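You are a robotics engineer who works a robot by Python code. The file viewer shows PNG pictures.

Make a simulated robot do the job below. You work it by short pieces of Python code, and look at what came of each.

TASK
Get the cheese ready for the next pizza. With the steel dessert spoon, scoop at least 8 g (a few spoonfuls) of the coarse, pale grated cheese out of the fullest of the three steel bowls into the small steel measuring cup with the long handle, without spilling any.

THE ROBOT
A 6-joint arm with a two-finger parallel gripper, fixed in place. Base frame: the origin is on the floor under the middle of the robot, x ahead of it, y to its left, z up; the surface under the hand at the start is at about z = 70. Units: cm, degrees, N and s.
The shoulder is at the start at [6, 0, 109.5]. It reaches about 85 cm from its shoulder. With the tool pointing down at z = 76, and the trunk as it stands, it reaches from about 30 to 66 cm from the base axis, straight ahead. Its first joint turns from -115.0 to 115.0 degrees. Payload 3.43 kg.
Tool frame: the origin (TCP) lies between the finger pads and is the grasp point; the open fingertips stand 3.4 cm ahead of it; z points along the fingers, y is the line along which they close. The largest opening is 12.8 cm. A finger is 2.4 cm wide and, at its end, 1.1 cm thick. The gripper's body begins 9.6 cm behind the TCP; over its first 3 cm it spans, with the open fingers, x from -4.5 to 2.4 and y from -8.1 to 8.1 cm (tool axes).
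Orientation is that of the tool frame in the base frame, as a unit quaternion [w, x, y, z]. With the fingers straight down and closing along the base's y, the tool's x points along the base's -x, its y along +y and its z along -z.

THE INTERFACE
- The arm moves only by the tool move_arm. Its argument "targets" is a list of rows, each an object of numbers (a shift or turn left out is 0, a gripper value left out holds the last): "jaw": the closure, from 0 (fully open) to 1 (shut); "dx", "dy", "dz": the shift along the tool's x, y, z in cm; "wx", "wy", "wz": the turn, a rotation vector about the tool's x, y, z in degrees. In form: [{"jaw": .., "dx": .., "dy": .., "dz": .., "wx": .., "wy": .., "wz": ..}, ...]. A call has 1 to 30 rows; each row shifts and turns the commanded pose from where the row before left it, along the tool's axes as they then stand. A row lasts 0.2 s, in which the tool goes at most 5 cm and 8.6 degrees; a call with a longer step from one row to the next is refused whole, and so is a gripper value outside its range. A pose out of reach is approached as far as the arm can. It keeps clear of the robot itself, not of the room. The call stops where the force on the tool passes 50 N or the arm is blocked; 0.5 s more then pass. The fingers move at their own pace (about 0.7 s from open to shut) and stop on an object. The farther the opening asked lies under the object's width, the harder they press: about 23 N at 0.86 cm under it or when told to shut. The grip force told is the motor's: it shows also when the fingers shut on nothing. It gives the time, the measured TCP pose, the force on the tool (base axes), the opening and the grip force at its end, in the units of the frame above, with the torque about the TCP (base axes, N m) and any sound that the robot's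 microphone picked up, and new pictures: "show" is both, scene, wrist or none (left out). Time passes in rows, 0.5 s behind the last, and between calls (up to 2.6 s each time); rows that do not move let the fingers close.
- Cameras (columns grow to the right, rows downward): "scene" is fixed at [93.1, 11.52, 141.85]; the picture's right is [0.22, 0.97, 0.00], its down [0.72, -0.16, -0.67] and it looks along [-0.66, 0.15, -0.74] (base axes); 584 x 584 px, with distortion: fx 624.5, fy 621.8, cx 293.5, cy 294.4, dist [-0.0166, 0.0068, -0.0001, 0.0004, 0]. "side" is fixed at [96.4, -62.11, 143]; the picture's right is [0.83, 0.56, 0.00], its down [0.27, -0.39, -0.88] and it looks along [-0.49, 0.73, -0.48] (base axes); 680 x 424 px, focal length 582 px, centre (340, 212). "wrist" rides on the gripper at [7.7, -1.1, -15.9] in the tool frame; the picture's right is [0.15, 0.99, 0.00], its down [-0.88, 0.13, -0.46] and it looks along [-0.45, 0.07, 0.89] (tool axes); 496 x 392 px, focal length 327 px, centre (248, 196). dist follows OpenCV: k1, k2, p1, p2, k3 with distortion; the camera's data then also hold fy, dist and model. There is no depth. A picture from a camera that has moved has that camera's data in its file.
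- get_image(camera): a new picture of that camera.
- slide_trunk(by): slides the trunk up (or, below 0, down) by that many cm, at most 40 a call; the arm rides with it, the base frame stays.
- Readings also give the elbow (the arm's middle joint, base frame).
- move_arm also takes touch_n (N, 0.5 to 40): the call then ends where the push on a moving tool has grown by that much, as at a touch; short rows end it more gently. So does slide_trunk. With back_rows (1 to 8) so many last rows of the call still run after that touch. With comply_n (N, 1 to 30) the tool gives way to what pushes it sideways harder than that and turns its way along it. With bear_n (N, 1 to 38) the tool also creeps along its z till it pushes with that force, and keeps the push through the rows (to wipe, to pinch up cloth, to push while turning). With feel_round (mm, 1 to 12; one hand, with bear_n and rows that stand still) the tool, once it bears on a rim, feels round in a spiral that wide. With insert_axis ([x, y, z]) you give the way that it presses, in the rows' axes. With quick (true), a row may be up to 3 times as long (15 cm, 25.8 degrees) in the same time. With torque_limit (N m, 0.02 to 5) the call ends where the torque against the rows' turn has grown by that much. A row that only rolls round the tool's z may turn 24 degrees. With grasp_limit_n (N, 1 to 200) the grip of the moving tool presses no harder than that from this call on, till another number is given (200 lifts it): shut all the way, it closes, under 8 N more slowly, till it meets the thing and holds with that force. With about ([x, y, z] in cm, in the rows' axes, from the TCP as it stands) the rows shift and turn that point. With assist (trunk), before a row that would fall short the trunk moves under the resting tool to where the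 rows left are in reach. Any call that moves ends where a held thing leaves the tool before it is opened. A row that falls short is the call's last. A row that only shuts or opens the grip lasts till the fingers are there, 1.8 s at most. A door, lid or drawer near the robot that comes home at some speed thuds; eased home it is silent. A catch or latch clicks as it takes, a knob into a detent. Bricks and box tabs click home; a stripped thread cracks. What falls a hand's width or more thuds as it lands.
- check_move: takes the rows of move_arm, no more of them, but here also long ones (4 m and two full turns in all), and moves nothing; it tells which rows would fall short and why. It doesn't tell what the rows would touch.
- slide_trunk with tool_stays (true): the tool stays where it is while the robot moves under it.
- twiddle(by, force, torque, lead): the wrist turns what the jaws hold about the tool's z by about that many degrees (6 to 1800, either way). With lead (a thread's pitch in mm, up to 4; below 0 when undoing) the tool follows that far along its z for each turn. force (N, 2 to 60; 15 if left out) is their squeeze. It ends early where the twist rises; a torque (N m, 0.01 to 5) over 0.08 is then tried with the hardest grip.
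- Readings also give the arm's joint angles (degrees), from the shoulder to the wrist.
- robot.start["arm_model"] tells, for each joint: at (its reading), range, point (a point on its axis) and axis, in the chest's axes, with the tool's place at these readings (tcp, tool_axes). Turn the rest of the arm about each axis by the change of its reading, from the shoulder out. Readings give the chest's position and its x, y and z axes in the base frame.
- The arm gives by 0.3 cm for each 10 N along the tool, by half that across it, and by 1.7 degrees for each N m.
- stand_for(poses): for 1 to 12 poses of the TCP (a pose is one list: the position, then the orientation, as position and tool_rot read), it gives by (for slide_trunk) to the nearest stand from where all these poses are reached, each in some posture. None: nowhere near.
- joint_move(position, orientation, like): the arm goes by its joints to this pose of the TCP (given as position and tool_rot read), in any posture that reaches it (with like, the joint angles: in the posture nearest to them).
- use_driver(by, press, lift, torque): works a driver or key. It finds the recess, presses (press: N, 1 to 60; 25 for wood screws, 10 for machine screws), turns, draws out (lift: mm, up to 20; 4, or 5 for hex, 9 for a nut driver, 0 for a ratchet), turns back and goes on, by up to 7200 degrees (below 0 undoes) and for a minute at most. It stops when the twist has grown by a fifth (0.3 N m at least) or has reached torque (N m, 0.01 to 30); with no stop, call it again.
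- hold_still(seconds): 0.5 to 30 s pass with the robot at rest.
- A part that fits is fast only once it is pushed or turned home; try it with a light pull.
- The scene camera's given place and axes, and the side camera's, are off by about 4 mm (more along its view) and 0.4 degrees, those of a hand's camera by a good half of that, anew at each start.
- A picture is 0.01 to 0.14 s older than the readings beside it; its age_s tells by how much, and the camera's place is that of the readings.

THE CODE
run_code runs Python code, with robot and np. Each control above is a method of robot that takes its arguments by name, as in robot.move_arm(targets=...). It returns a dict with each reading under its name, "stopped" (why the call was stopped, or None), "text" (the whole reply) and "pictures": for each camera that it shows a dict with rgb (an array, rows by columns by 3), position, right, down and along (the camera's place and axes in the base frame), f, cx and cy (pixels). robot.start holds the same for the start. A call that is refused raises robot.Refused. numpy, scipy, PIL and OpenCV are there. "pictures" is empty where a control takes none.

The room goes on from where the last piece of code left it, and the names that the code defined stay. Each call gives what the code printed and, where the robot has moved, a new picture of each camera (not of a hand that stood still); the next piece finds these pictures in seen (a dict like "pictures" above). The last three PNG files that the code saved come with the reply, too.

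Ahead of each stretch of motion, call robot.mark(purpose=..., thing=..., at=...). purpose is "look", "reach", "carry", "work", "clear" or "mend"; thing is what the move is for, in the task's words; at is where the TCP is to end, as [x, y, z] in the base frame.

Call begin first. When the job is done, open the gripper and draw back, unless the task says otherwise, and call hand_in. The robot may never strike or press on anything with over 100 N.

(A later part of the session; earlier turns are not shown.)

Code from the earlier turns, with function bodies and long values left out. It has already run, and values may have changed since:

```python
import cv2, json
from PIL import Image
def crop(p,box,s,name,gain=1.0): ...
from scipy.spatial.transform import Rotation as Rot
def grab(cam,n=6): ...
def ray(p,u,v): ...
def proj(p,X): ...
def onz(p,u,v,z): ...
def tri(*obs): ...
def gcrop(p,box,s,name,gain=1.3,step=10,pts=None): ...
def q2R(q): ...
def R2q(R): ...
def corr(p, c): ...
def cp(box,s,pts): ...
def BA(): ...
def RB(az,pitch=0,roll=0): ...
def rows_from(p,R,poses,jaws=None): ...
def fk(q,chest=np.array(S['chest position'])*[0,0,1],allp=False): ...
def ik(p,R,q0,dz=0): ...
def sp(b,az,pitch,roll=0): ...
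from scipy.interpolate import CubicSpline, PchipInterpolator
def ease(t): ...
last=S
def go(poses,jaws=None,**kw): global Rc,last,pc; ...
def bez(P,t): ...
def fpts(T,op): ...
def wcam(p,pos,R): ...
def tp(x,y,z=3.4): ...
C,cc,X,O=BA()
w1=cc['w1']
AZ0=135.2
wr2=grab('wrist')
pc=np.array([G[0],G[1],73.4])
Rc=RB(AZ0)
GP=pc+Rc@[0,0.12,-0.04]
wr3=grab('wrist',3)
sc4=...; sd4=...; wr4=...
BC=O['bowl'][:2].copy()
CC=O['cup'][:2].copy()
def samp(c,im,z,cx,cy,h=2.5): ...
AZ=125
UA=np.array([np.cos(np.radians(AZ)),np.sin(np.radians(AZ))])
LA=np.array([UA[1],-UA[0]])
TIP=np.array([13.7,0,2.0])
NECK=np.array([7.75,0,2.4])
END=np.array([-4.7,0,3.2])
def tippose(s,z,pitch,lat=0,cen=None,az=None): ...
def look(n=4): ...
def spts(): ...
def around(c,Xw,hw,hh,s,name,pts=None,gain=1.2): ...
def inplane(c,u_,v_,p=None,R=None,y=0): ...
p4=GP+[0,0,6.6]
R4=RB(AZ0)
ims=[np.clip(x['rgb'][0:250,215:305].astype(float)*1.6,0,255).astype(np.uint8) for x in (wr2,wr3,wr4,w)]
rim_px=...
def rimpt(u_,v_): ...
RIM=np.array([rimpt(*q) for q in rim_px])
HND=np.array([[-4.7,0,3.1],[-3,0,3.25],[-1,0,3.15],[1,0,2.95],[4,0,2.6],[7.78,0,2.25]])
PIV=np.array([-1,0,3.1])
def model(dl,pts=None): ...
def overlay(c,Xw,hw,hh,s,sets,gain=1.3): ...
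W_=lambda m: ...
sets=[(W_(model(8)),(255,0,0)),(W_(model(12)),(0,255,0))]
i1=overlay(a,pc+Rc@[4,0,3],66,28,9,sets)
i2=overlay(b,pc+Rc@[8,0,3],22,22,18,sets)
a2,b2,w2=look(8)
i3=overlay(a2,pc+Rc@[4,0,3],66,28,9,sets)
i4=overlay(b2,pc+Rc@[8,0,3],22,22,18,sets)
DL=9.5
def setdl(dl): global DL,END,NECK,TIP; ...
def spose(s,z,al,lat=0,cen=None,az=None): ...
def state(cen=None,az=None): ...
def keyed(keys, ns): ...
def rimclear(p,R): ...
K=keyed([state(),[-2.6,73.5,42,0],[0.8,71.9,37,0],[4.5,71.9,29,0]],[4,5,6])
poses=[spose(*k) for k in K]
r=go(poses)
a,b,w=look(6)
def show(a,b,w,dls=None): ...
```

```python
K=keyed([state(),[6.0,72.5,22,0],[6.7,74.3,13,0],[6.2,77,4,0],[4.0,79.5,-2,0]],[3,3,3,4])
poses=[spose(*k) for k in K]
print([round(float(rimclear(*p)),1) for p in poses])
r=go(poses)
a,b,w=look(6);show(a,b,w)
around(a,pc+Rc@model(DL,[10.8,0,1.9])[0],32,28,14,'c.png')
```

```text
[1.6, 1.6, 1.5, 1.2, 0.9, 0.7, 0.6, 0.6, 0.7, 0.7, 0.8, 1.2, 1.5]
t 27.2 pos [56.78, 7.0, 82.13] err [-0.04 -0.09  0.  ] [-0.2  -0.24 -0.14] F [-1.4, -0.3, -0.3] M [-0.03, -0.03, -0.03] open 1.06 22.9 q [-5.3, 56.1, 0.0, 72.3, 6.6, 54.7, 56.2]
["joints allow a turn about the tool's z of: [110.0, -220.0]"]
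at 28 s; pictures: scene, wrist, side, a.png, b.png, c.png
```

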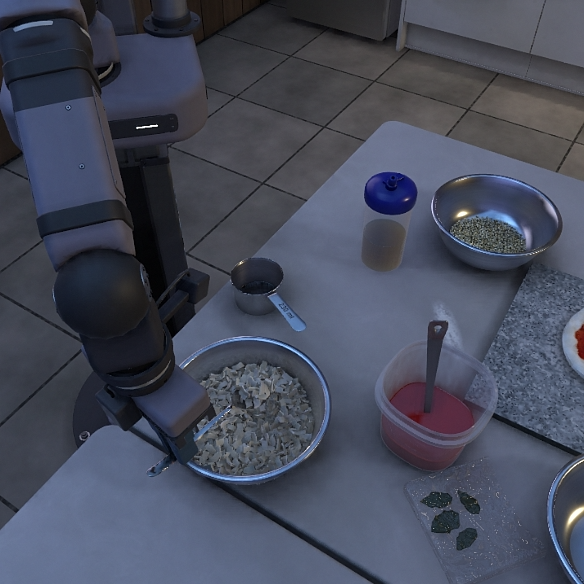

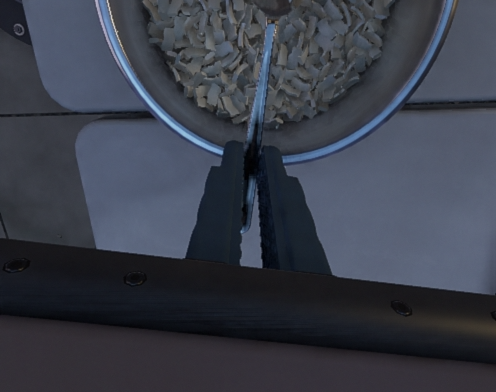

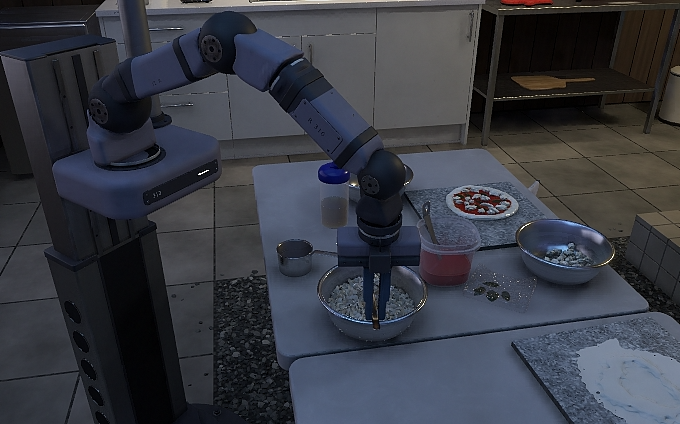

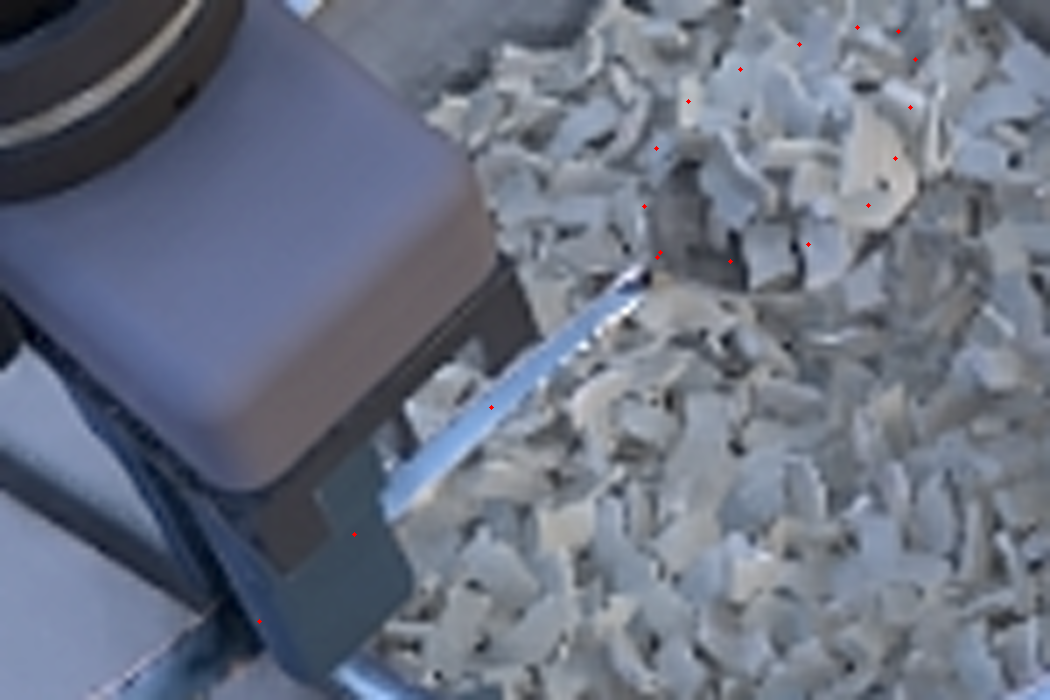

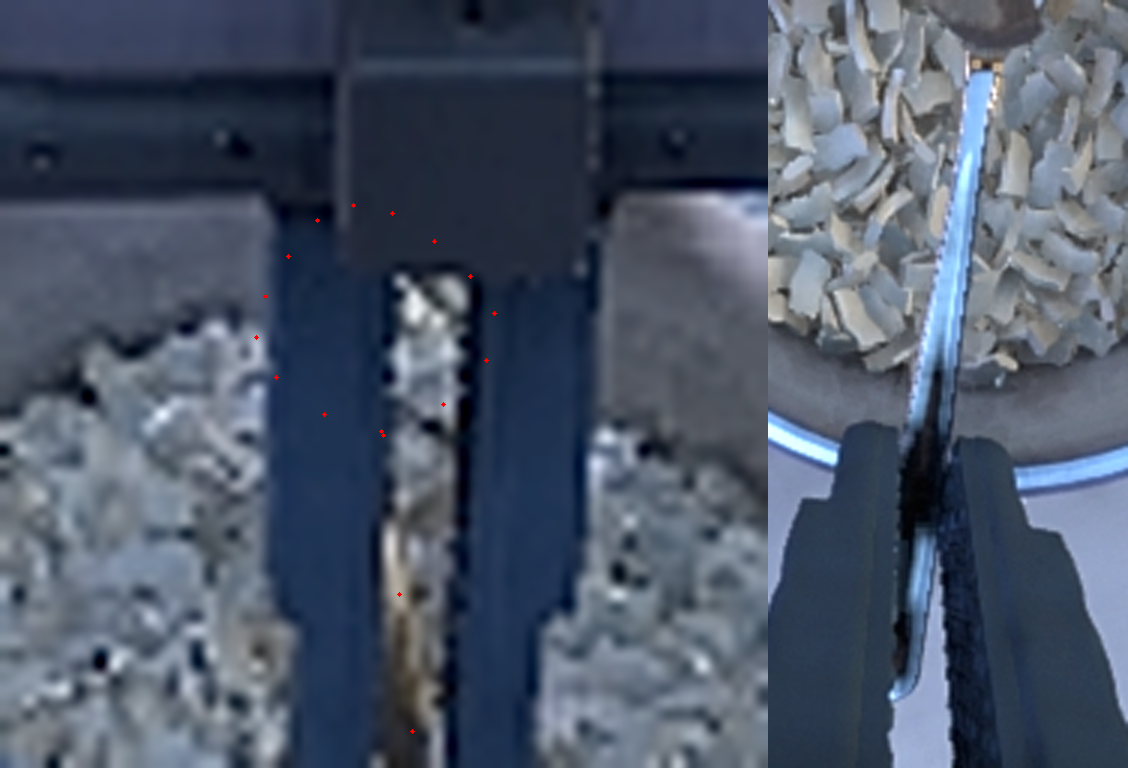

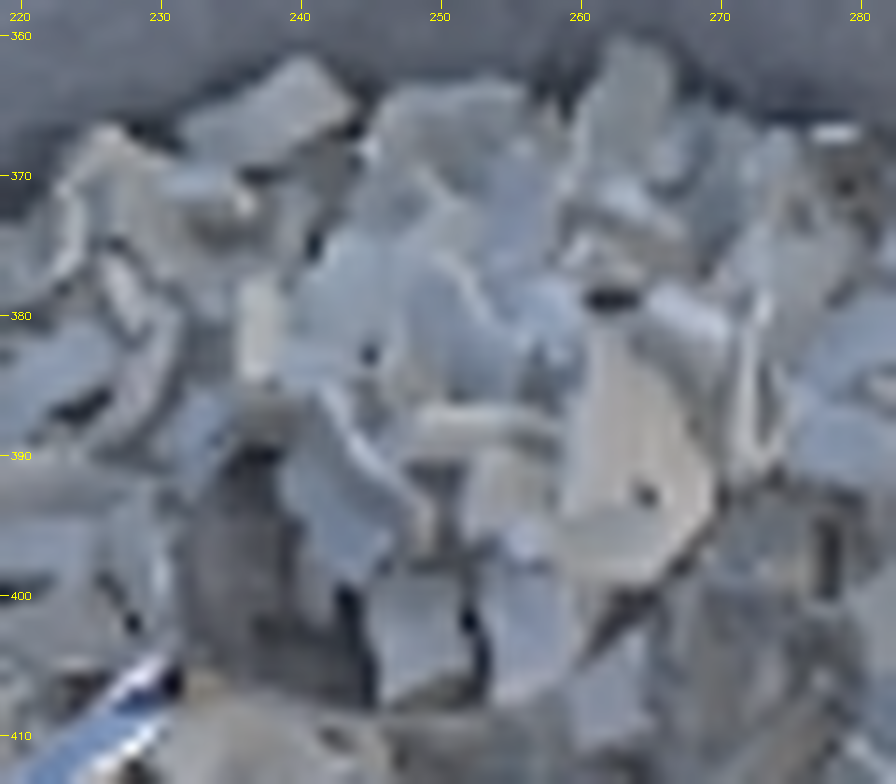

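```python
wc=corr(wcam(w,pc,Rc),C['wrist'])
for dl in (0,4,9.5,12,14,16,18,20):
    m=W_(model(dl,[[-4.7,0,3.1],[7.78,0,2.25]]))
    print(dl,proj(wc,m).round(1).tolist(),proj(a,m).round(1).tolist(),proj(b,m).round(1).tolist())
sets=[(W_(model(d)),c) for d,c in zip((9.5,14,18),[(255,0,0),(0,255,0),(0,0,255)])]
Image.fromarray(overlay(a,pc+Rc@[4,0,3],75,65,7,sets)).save('a.png')
gcrop(b,(355,295,400,340),14,'b.png')
ims=[np.clip(x['rgb'][200:250,225:275].astype(float)*1.6,0,255).astype(np.uint8) for x in (wr3,wr4,w2,w)]
Image.fromarray(cv2.resize(np.hstack(ims),None,fx=7,fy=7,interpolation=cv2.INTER_CUBIC)).save('c.png')
```

```text
0 [[239.6, 227.6], [274.2, 18.8]] [[150.1, 479.5], [230.4, 397.4]] [[377.2, 334.1], [372.7, 280.0]]
4 [[239.6, 229.6], [273.5, 18.3]] [[149.6, 478.5], [231.4, 399.7]] [[377.2, 332.9], [372.6, 282.3]]
9.5 [[239.5, 232.0], [272.3, 19.1]] [[149.1, 477.0], [232.4, 403.3]] [[377.3, 331.3], [372.4, 285.8]]
12 [[239.5, 233.0], [271.7, 20.0]] [[148.9, 476.2], [232.7, 405.0]] [[377.3, 330.5], [372.4, 287.5]]
14 [[239.5, 233.7], [271.2, 21.0]] [[148.8, 475.6], [232.8, 406.4]] [[377.3, 329.8], [372.4, 288.9]]
16 [[239.5, 234.3], [270.7, 22.1]] [[148.8, 474.9], [232.9, 407.9]] [[377.3, 329.1], [372.3, 290.3]]
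18 [[239.6, 234.9], [270.2, 23.4]] [[148.7, 474.2], [232.9, 409.5]] [[377.3, 328.4], [372.3, 291.7]]
20 [[239.6, 235.5], [269.6, 24.9]] [[148.7, 473.5], [232.9, 411.1]] [[377.3, 327.7], [372.3, 293.2]]
at 28 s; pictures: a.png, b.png, c.png
```

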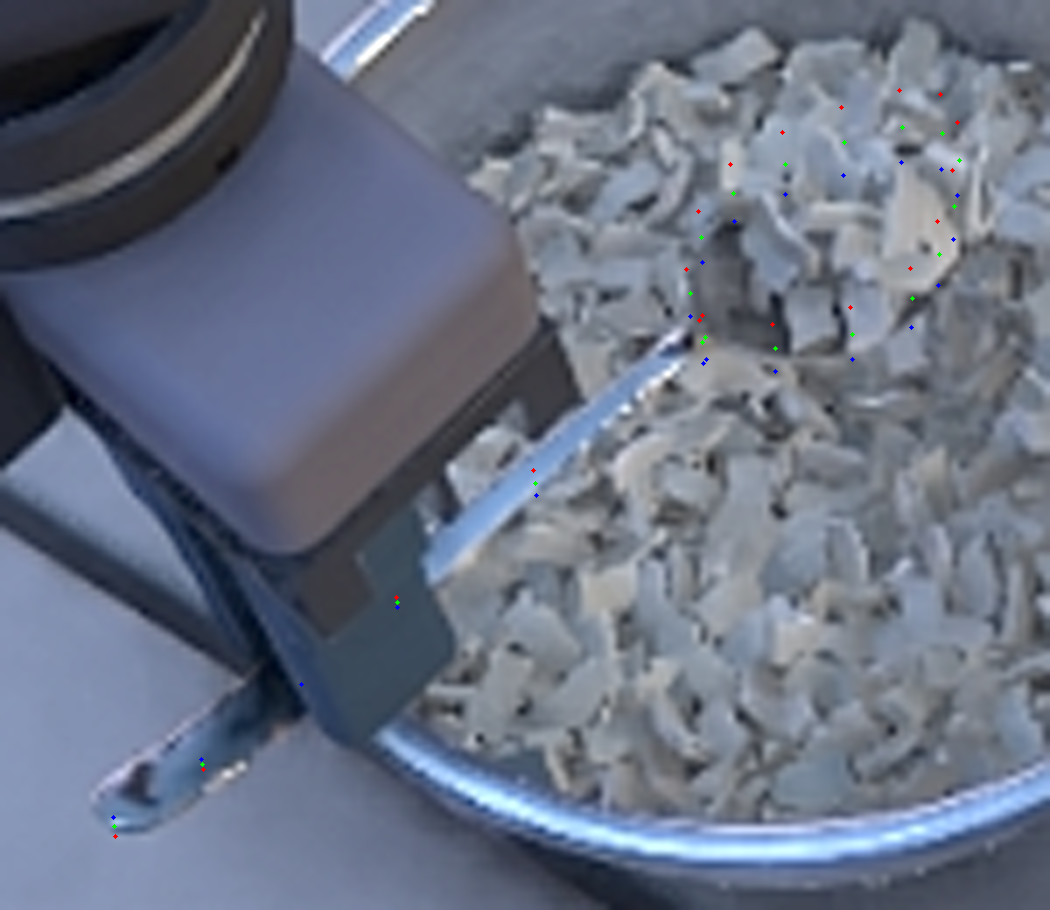

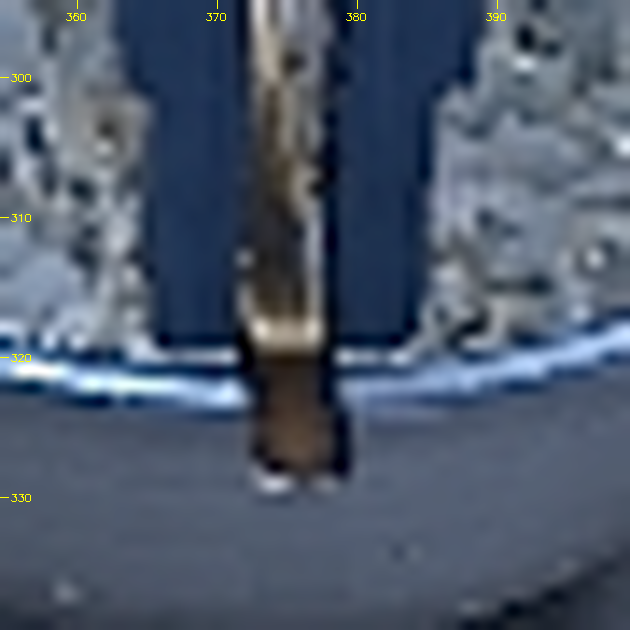

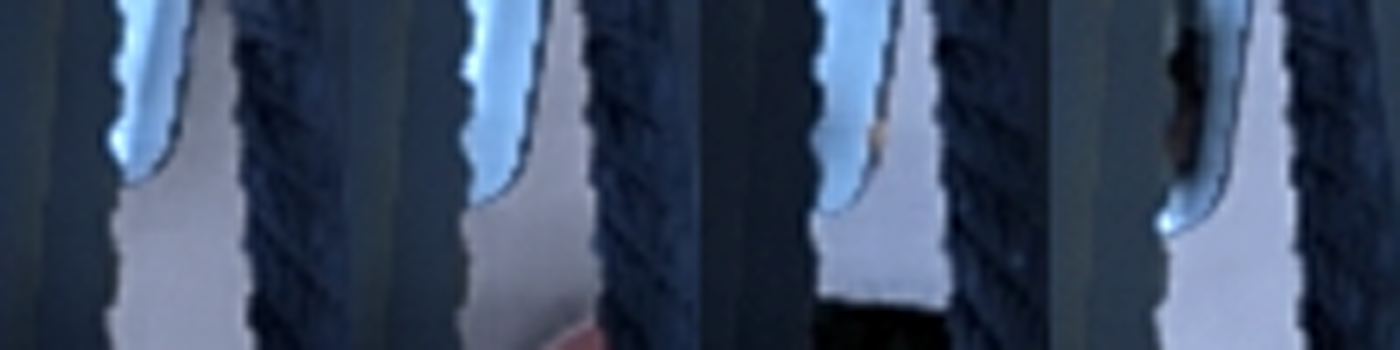

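```python
setdl(14.5)
st=state(); print(np.round(st,2))
dcup=(CC-BC)/np.linalg.norm(CC-BC); ds,dlat=dcup@UA,dcup@LA; print(ds,dlat)
W1=np.array([2.6+4*ds,79.7,-3,4*dlat])
K=list(keyed([st,W1],[5]))
for k in (0.45,-0.45,0.45,-0.45,0): K.append(W1+[0.3*k,0,0,k])
poses=[spose(*k) for k in K]
print([round(float(rimclear(*p)),1) for p in poses])
r=go(poses)
a,b,w=look(6);show(a,b,w)
around(a,pc+Rc@model(DL,[10.8,0,1.9])[0],32,28,14,'c.png')
```

```text
[ 3.99 78.21  3.   -0.  ]
0.7514418177723216 -0.6597993592775223
[1.3, 1.2, 1.1, 1.1, 1.1, 1.1, 1.2, 1.1, 1.2, 1.1]
t 29.9 pos [53.94, 6.62, 82.09] err [ 0.02 -0.   -0.03] [-0.04 -0.24 -0.17] F [0.3, 0.1, -0.4] M [-0.04, -0.05, -0.01] open 1.07 22.8 q [-2.5, 53.9, 0.0, 77.8, 12.5, 55.5, 49.5]
["joints allow a turn about the tool's z of: [120.0, -220.0]"]
at 30 s; pictures: scene, wrist, side, a.png, b.png, c.png
```

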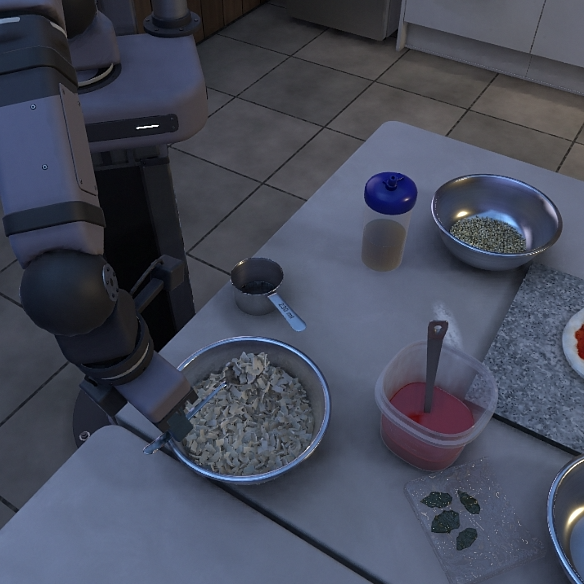

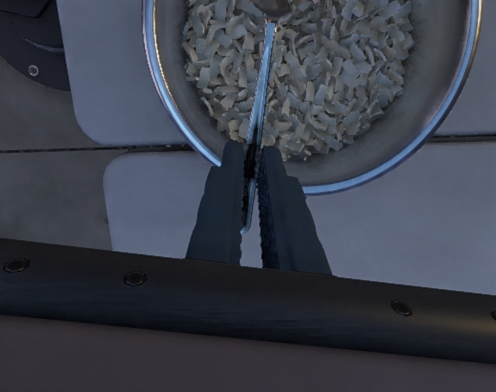

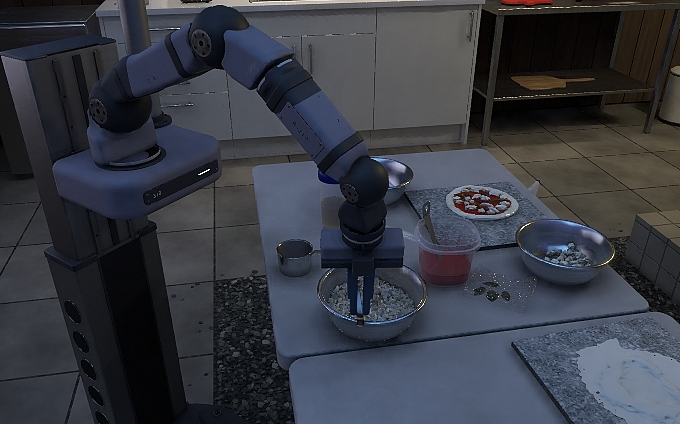

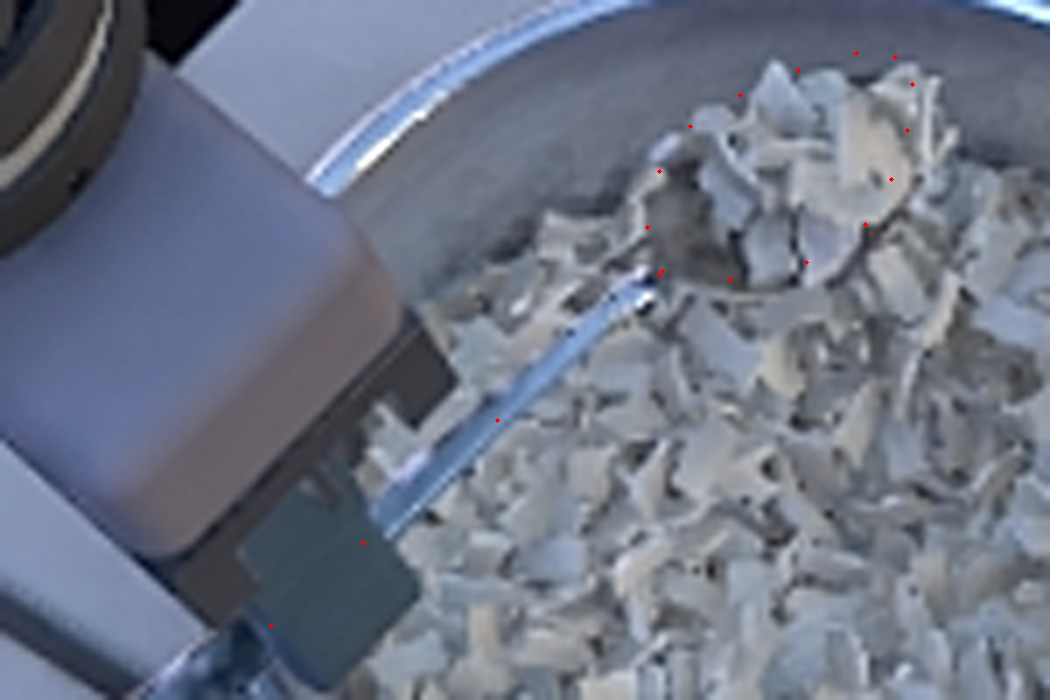

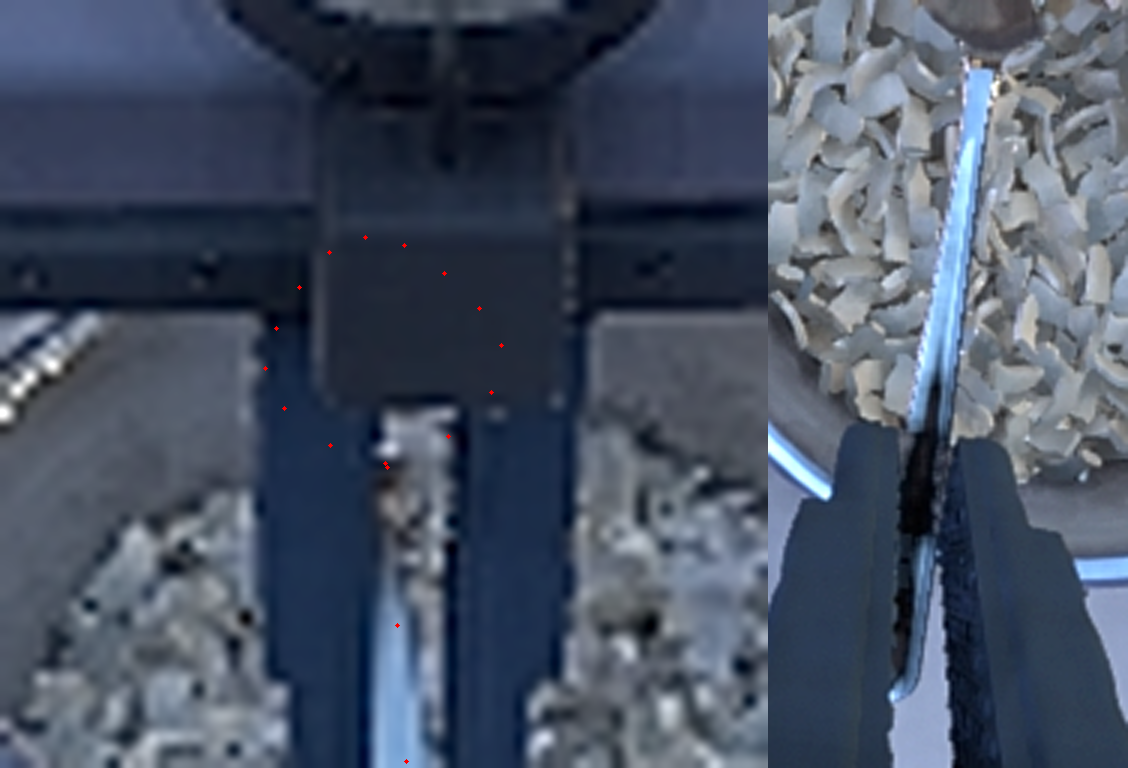

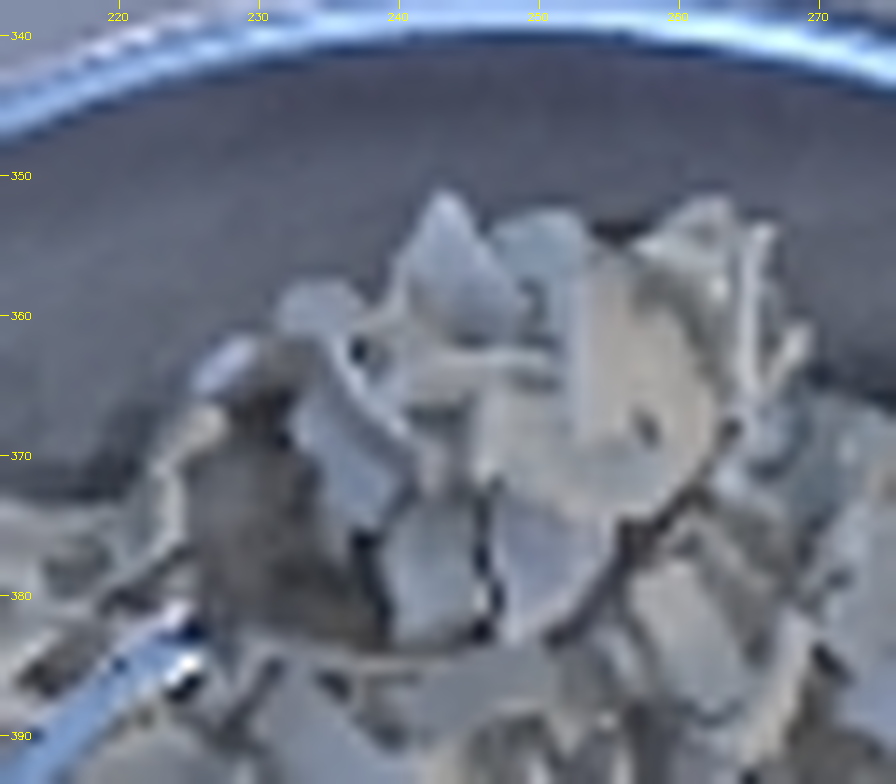

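```python
setdl(15.5)
st=state(CC); print(np.round(st,2))
DUMP=[[2.0,77.2,st[2],0],[1.7,75.5,20,0],[1.0,74.0,42,0],[0.3,73.3,66,0]]
q=np.array(last['joint angles'])
for k in DUMP:
    p,R=spose(*k,cen=CC); q,e=ik(p,R,q); print(p.round(1),q.round(0),round(e,2),'cam',(p+R@[7.7,-1.1,-15.9]).round(1))
def carry_path(n=18):
    st=np.array(state(CC)); en=np.array([2.0,77.3,st[2],0]); K=[]
    for i in range(n):
        t=(i+1)/n; e=t**3*(10-15*t+6*t*t)*0.5+0.5*ease(t)
        k=st+(en-st)*e; k[1]=st[1]+0.25*np.sin(np.pi*min(e/0.6,1))+(en[1]-st[1])*ease(np.clip((e-0.6)/0.4,0,1)); K.append(k)
    return [spose(*k,cen=CC) for k in K]
poses=carry_path()
print([round(float(rimclear(*p)),1) for p in poses])
print(robot.check_move(targets=rows_from(pc,Rc,poses+[spose(*k,cen=CC) for k in DUMP]))['text'])
```

```text
[-12.18  79.44  -2.    12.99]
[35.2 10.8 79.9] [-11.  35.   0. 127.  26.  26.  42.] 0.0 cam [31.9 13.5 97.1]
[34.1 12.2 83.4] [-31.  25.   0. 133. -25.  23. 110.] 0.0 cam [27.4 20.  97.8]
[32.3 14.8 86. ] [-54.  28.   0. 130. -46.  44. 149.] 0.0 cam [22.9 26.4 95.5]
[29.5 18.8 87.7] [-72.  44.   0. 114. -44.  70. 161.] 0.0 cam [18.6 32.5 90.3]
[1.1, 1.1, 1.2, 1.3, 1.4, 1.4, 1.4, 1.3, 1.5, 1.5, 0.9, 0.8, 1.8, 2.7, 3.5, 4.1, 4.4, 4.5]
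every row is in reach
at 30 s; pictures: scene, wrist, side
```

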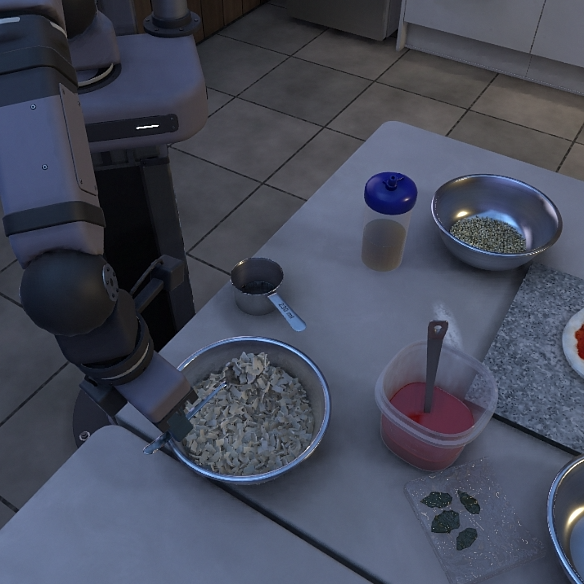

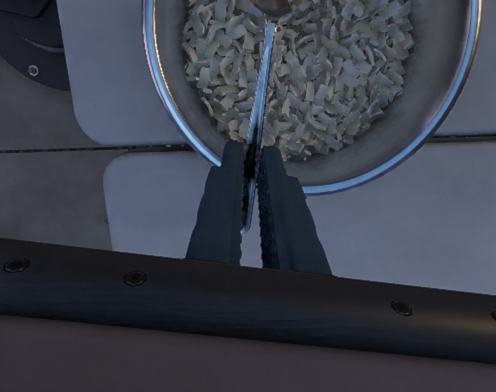

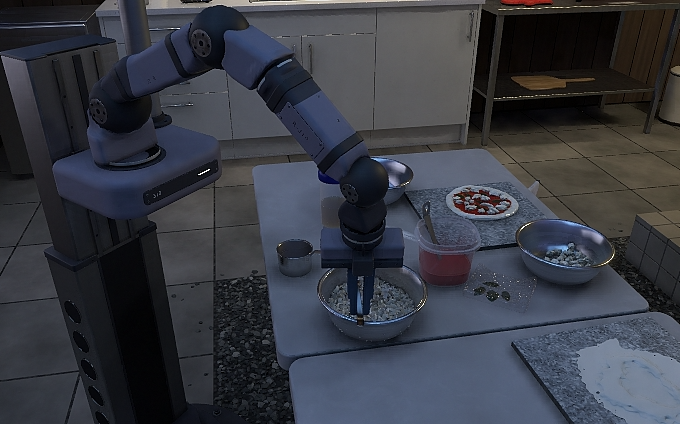

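```python
def carry_path(n=18,zend=77.6):
    st=np.array(state(CC)); en=np.array([1.8,zend,st[2],0]); K=[]
    for i in range(n):
        t=(i+1)/n; e=t**3*(10-15*t+6*t*t)*0.5+0.5*ease(t)
        k=st+(en-st)*e; k[1]=st[1]+0.3*np.sin(np.pi*min(e/0.8,1))+(en[1]-st[1])*ease(np.clip((t-0.6)/0.4,0,1)); K.append(k)
    return [spose(*k,cen=CC) for k in K]
poses=carry_path()
print([round(float(rimclear(*p)),1) for p in poses])
robot.mark(purpose='carry',thing='spoonful of grated cheese to the measuring cup',at=[float(v) for v in poses[-1][0]])
r=go(poses)
a,b,w=look(6);show(a,b,w)
around(a,np.r_[CC,76],45,45,11,'c.png')
```

```text
[1.1, 1.1, 1.2, 1.3, 1.4, 1.4, 1.4, 1.4, 1.6, 1.7, 1.2, 1.3, 2.0, 2.7, 3.4, 4.0, 4.3, 4.4]
t 33.7 pos [35.26, 10.54, 80.16] err [-0.01 -0.08 -0.12] [ 0.16  0.18 -0.1 ] F [0.5, -0.1, -0.5] M [-0.04, -0.01, 0.0] open 1.07 22.7 q [-10.7, 34.1, 0.0, 126.2, 25.2, 27.3, 42.4]
["joints allow a turn about the tool's z of: [130.0, -210.0]"]
at 34 s; pictures: scene, wrist, side, a.png, b.png, c.png
```

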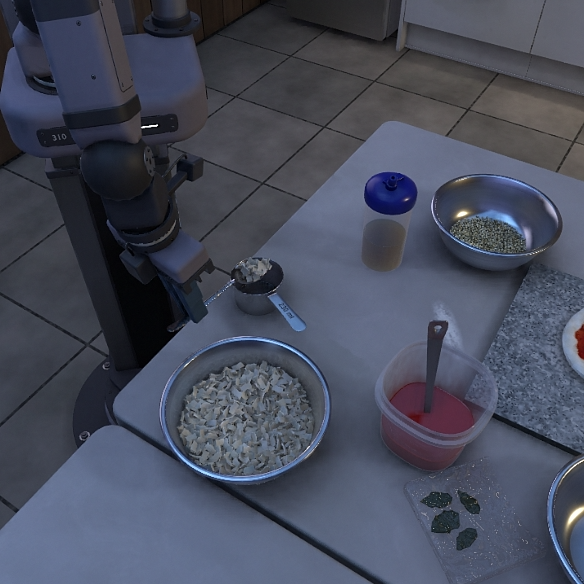

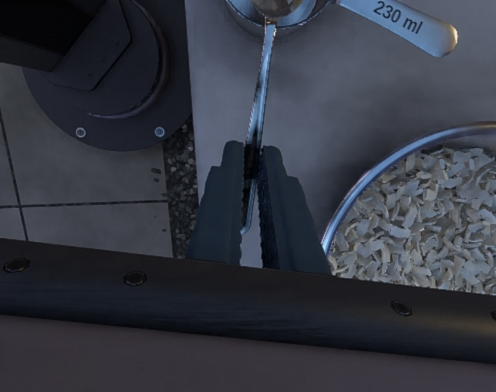

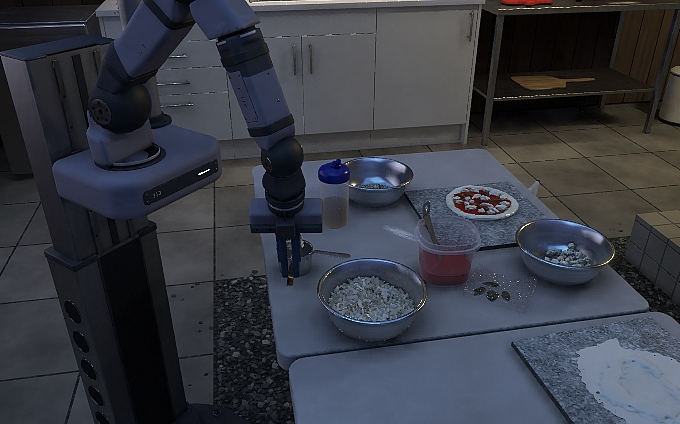

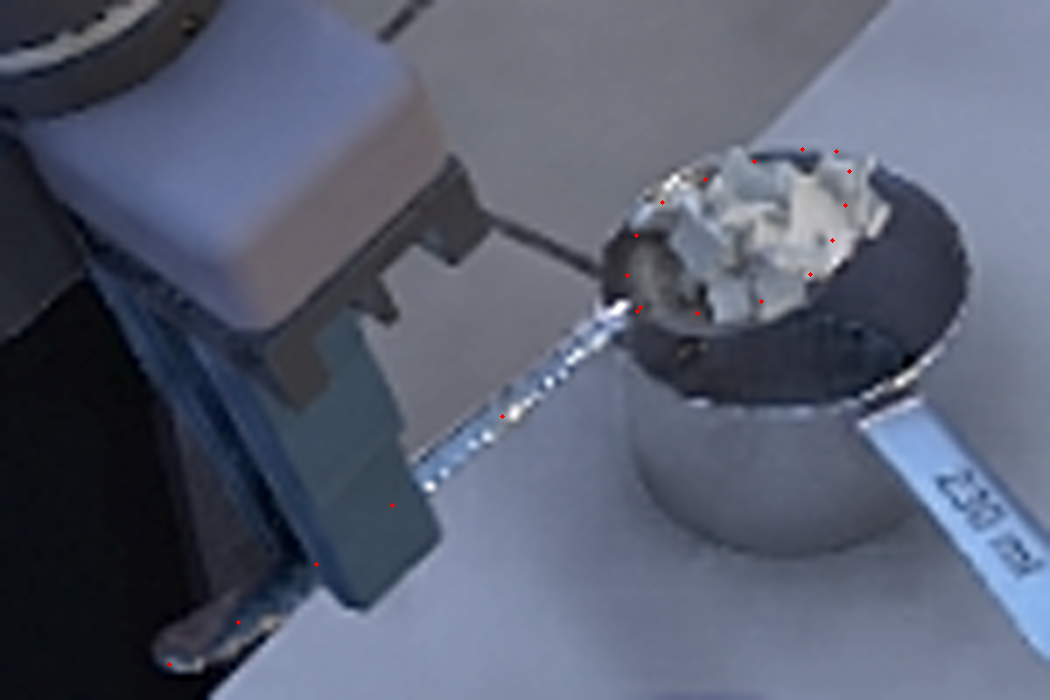

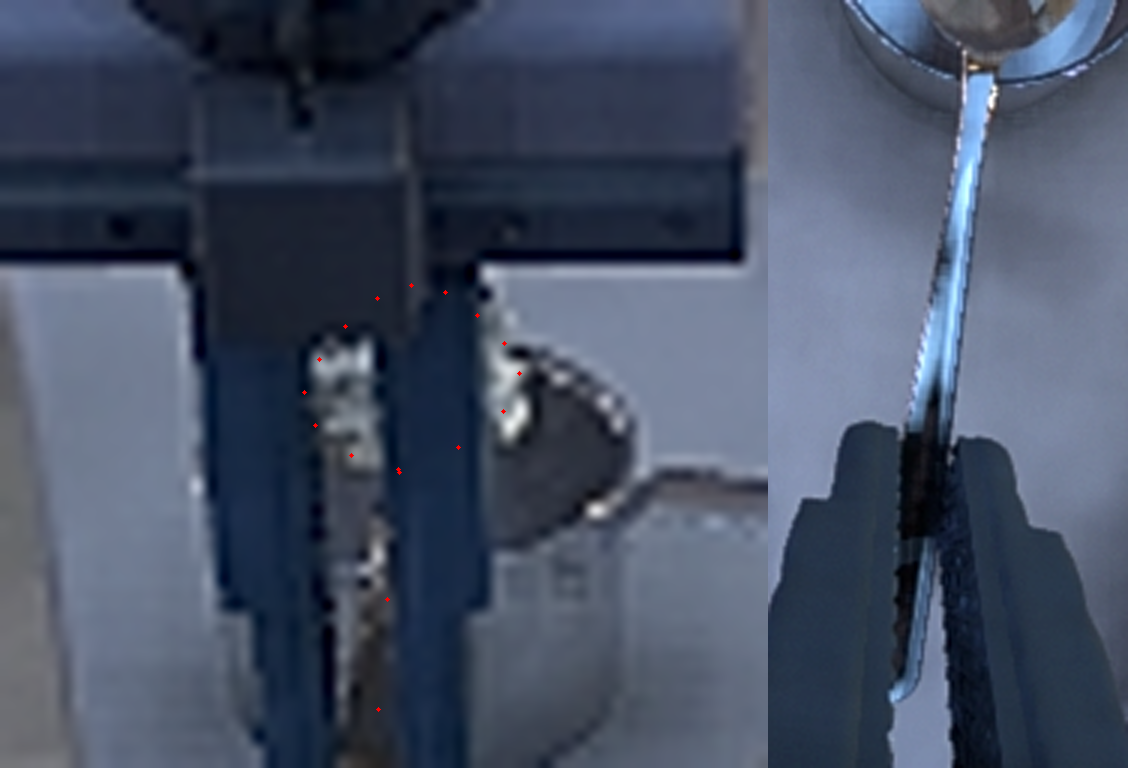

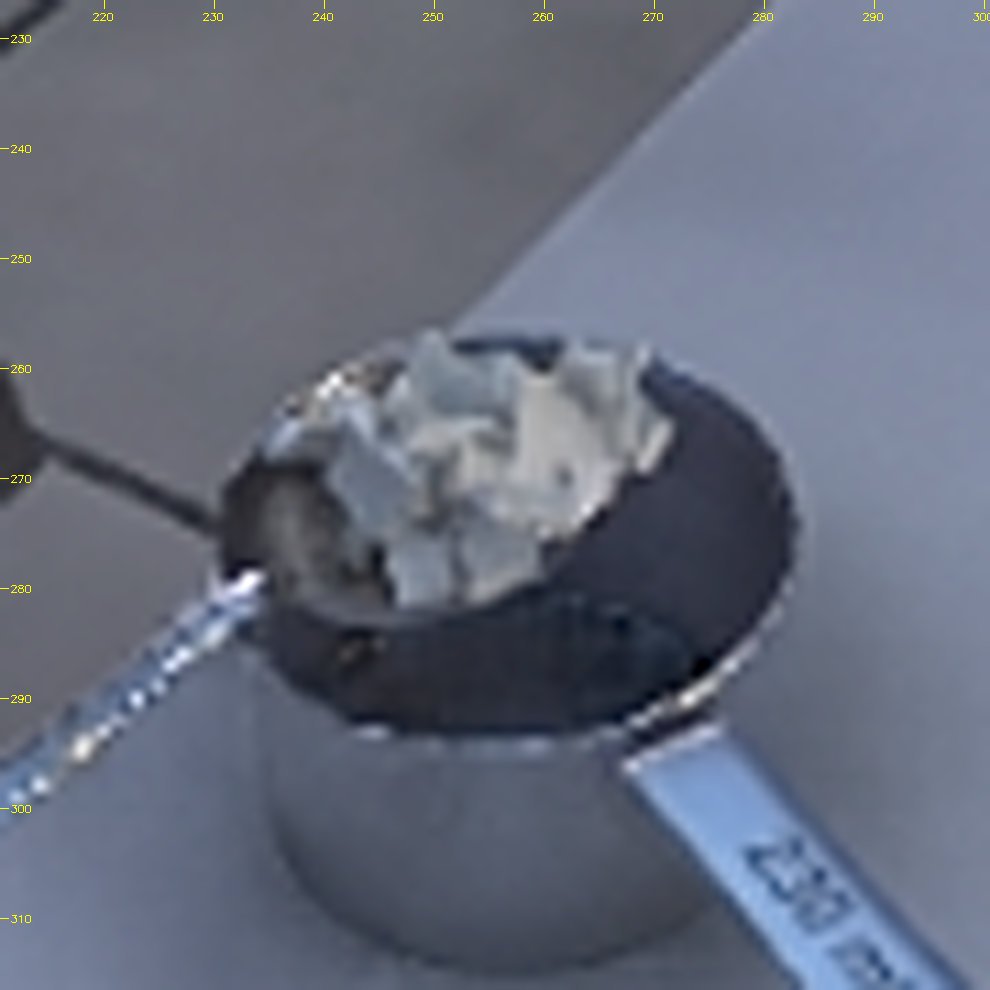

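```python
setdl(16.7)
def dump_path(al=66,zt=73.5):
    K=keyed([state(CC),[1.4,75.6,20,0],[0.7,74.2,43,0],[0.1,zt,al,0]],[5,4,5])
    return [spose(*k,cen=CC) for k in K]
poses=dump_path()
print(max(np.linalg.norm([x['wx'],x['wy'],x['wz']]) for x in rows_from(pc,Rc,poses)))
robot.mark(purpose='work',thing='tip the grated cheese into the measuring cup',at=[float(v) for v in poses[-1][0]])
r=go(poses)
a,b,w=look(6);show(a,b,w)
around(a,np.r_[CC,76],45,45,11,'c.png')
```

```text
6.114578512396708
t 37.0 pos [29.8, 18.56, 87.98] err [ 0.16 -0.1  -0.01] [-0.04 -0.07  0.11] F [-0.5, -0.5, 0.2] M [0.0, -0.02, 0.02] open 1.06 23.3 q [-71.3, 42.1, 0.0, 115.4, -44.6, 69.5, 161.0]
["joints allow a turn about the tool's z of: [10.0, -330.0]"]
at 37 s; pictures: scene, wrist, side, a.png, b.png, c.png
```

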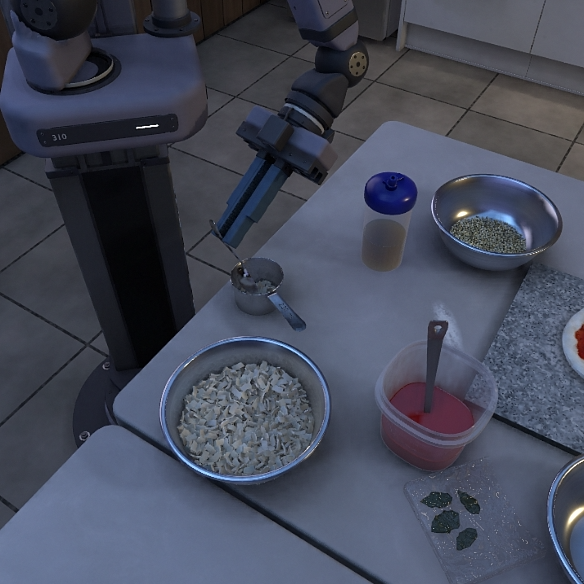

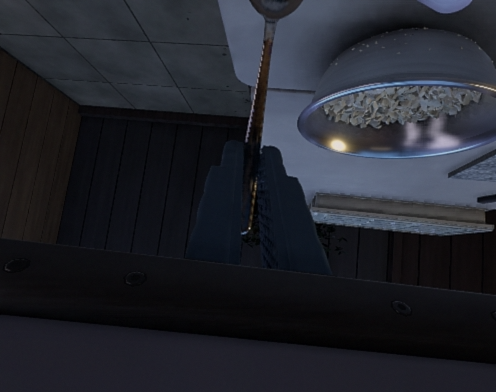

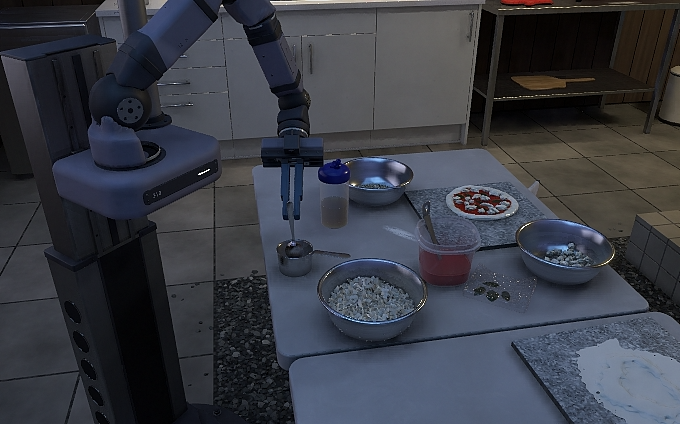

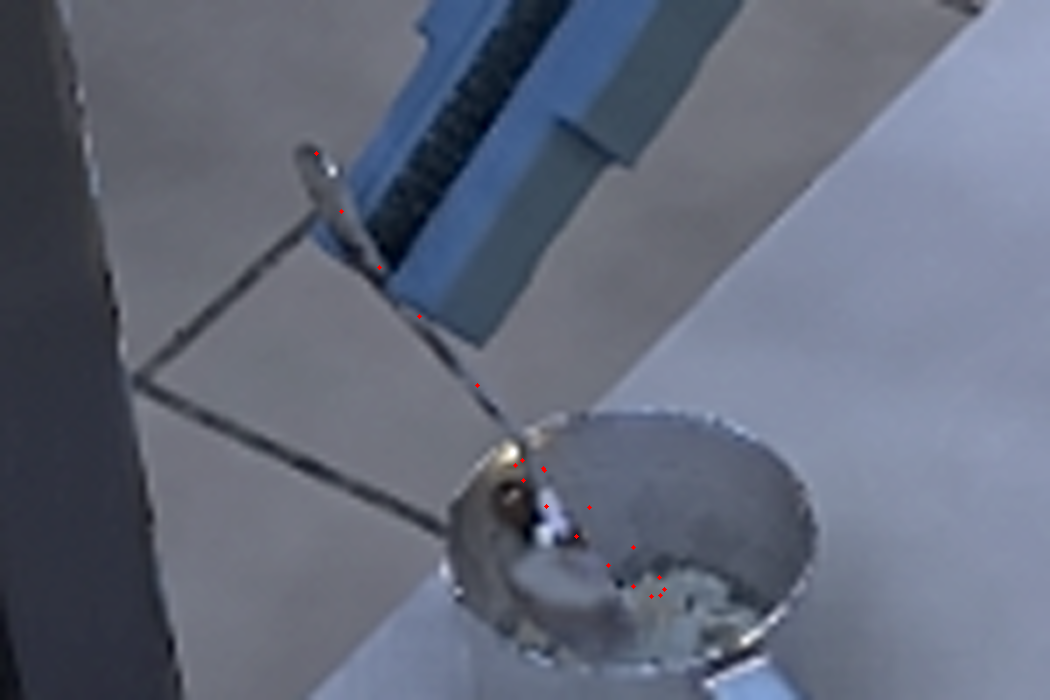

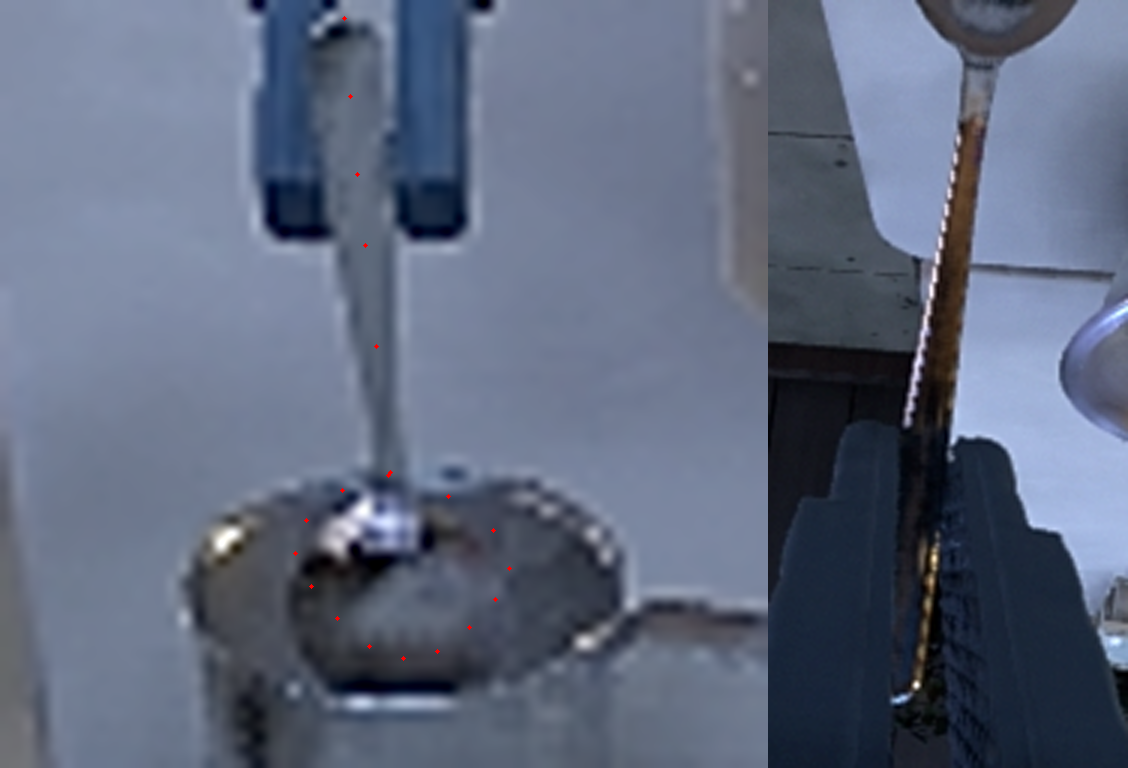

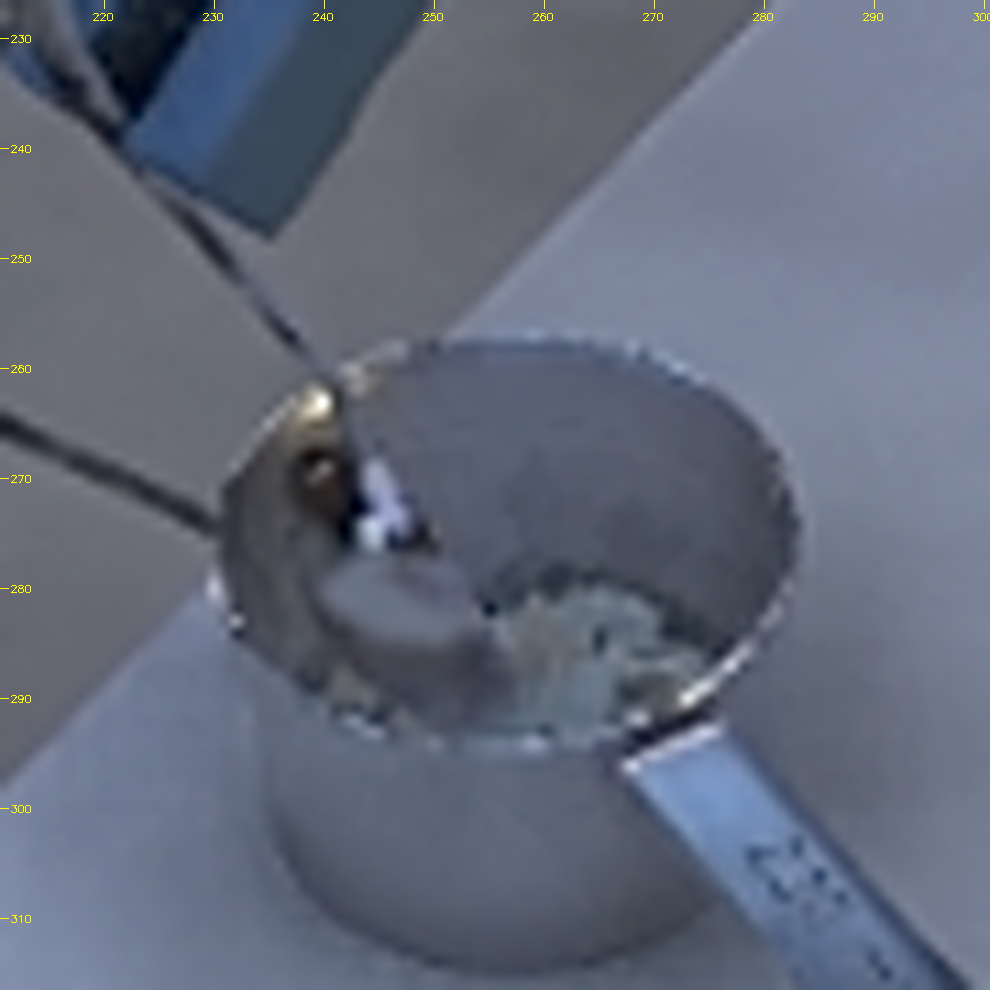

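```python
a,b,w=look(10)
sets=[(W_(model(d)),c) for d,c in zip((16.7,19,21),[(255,0,0),(0,255,0),(0,0,255)])]
gcrop(a,(200,210,275,300),11,'a.png',pts=W_(np.vstack([model(19),[[x,y,3.4] for x in(-1.2,1.2) for y in(-1.63,-.53,.53,1.63)]])))
gcrop(b,(272,195,316,262),14,'b.png',pts=W_(np.vstack([model(19),[[x,y,3.4] for x in(-1.2,1.2) for y in(-1.63,-.53,.53,1.63)]])))
for dl in (17,19,21): print(dl,proj(corr(wcam(w,pc,Rc),C['wrist']),W_(model(dl,[[-4.7,0,3.1],[7.78,0,2.25]]))).round(1).tolist())
ims=[np.clip(np.vstack([x['rgb'][0:40,250:300],x['rgb'][210:250,225:275]]).astype(float)*1.8,0,255).astype(np.uint8) for x in (wr3,wr4,w2,w)]
Image.fromarray(cv2.resize(np.hstack(ims),None,fx=7,fy=7,interpolation=cv2.INTER_CUBIC)).save('c.png')
```

```text
17 [[239.6, 234.6], [270.4, 22.8]]
19 [[239.6, 235.2], [269.9, 24.2]]
21 [[239.6, 235.7], [269.4, 25.7]]
at 37 s; pictures: a.png, b.png, c.png
```

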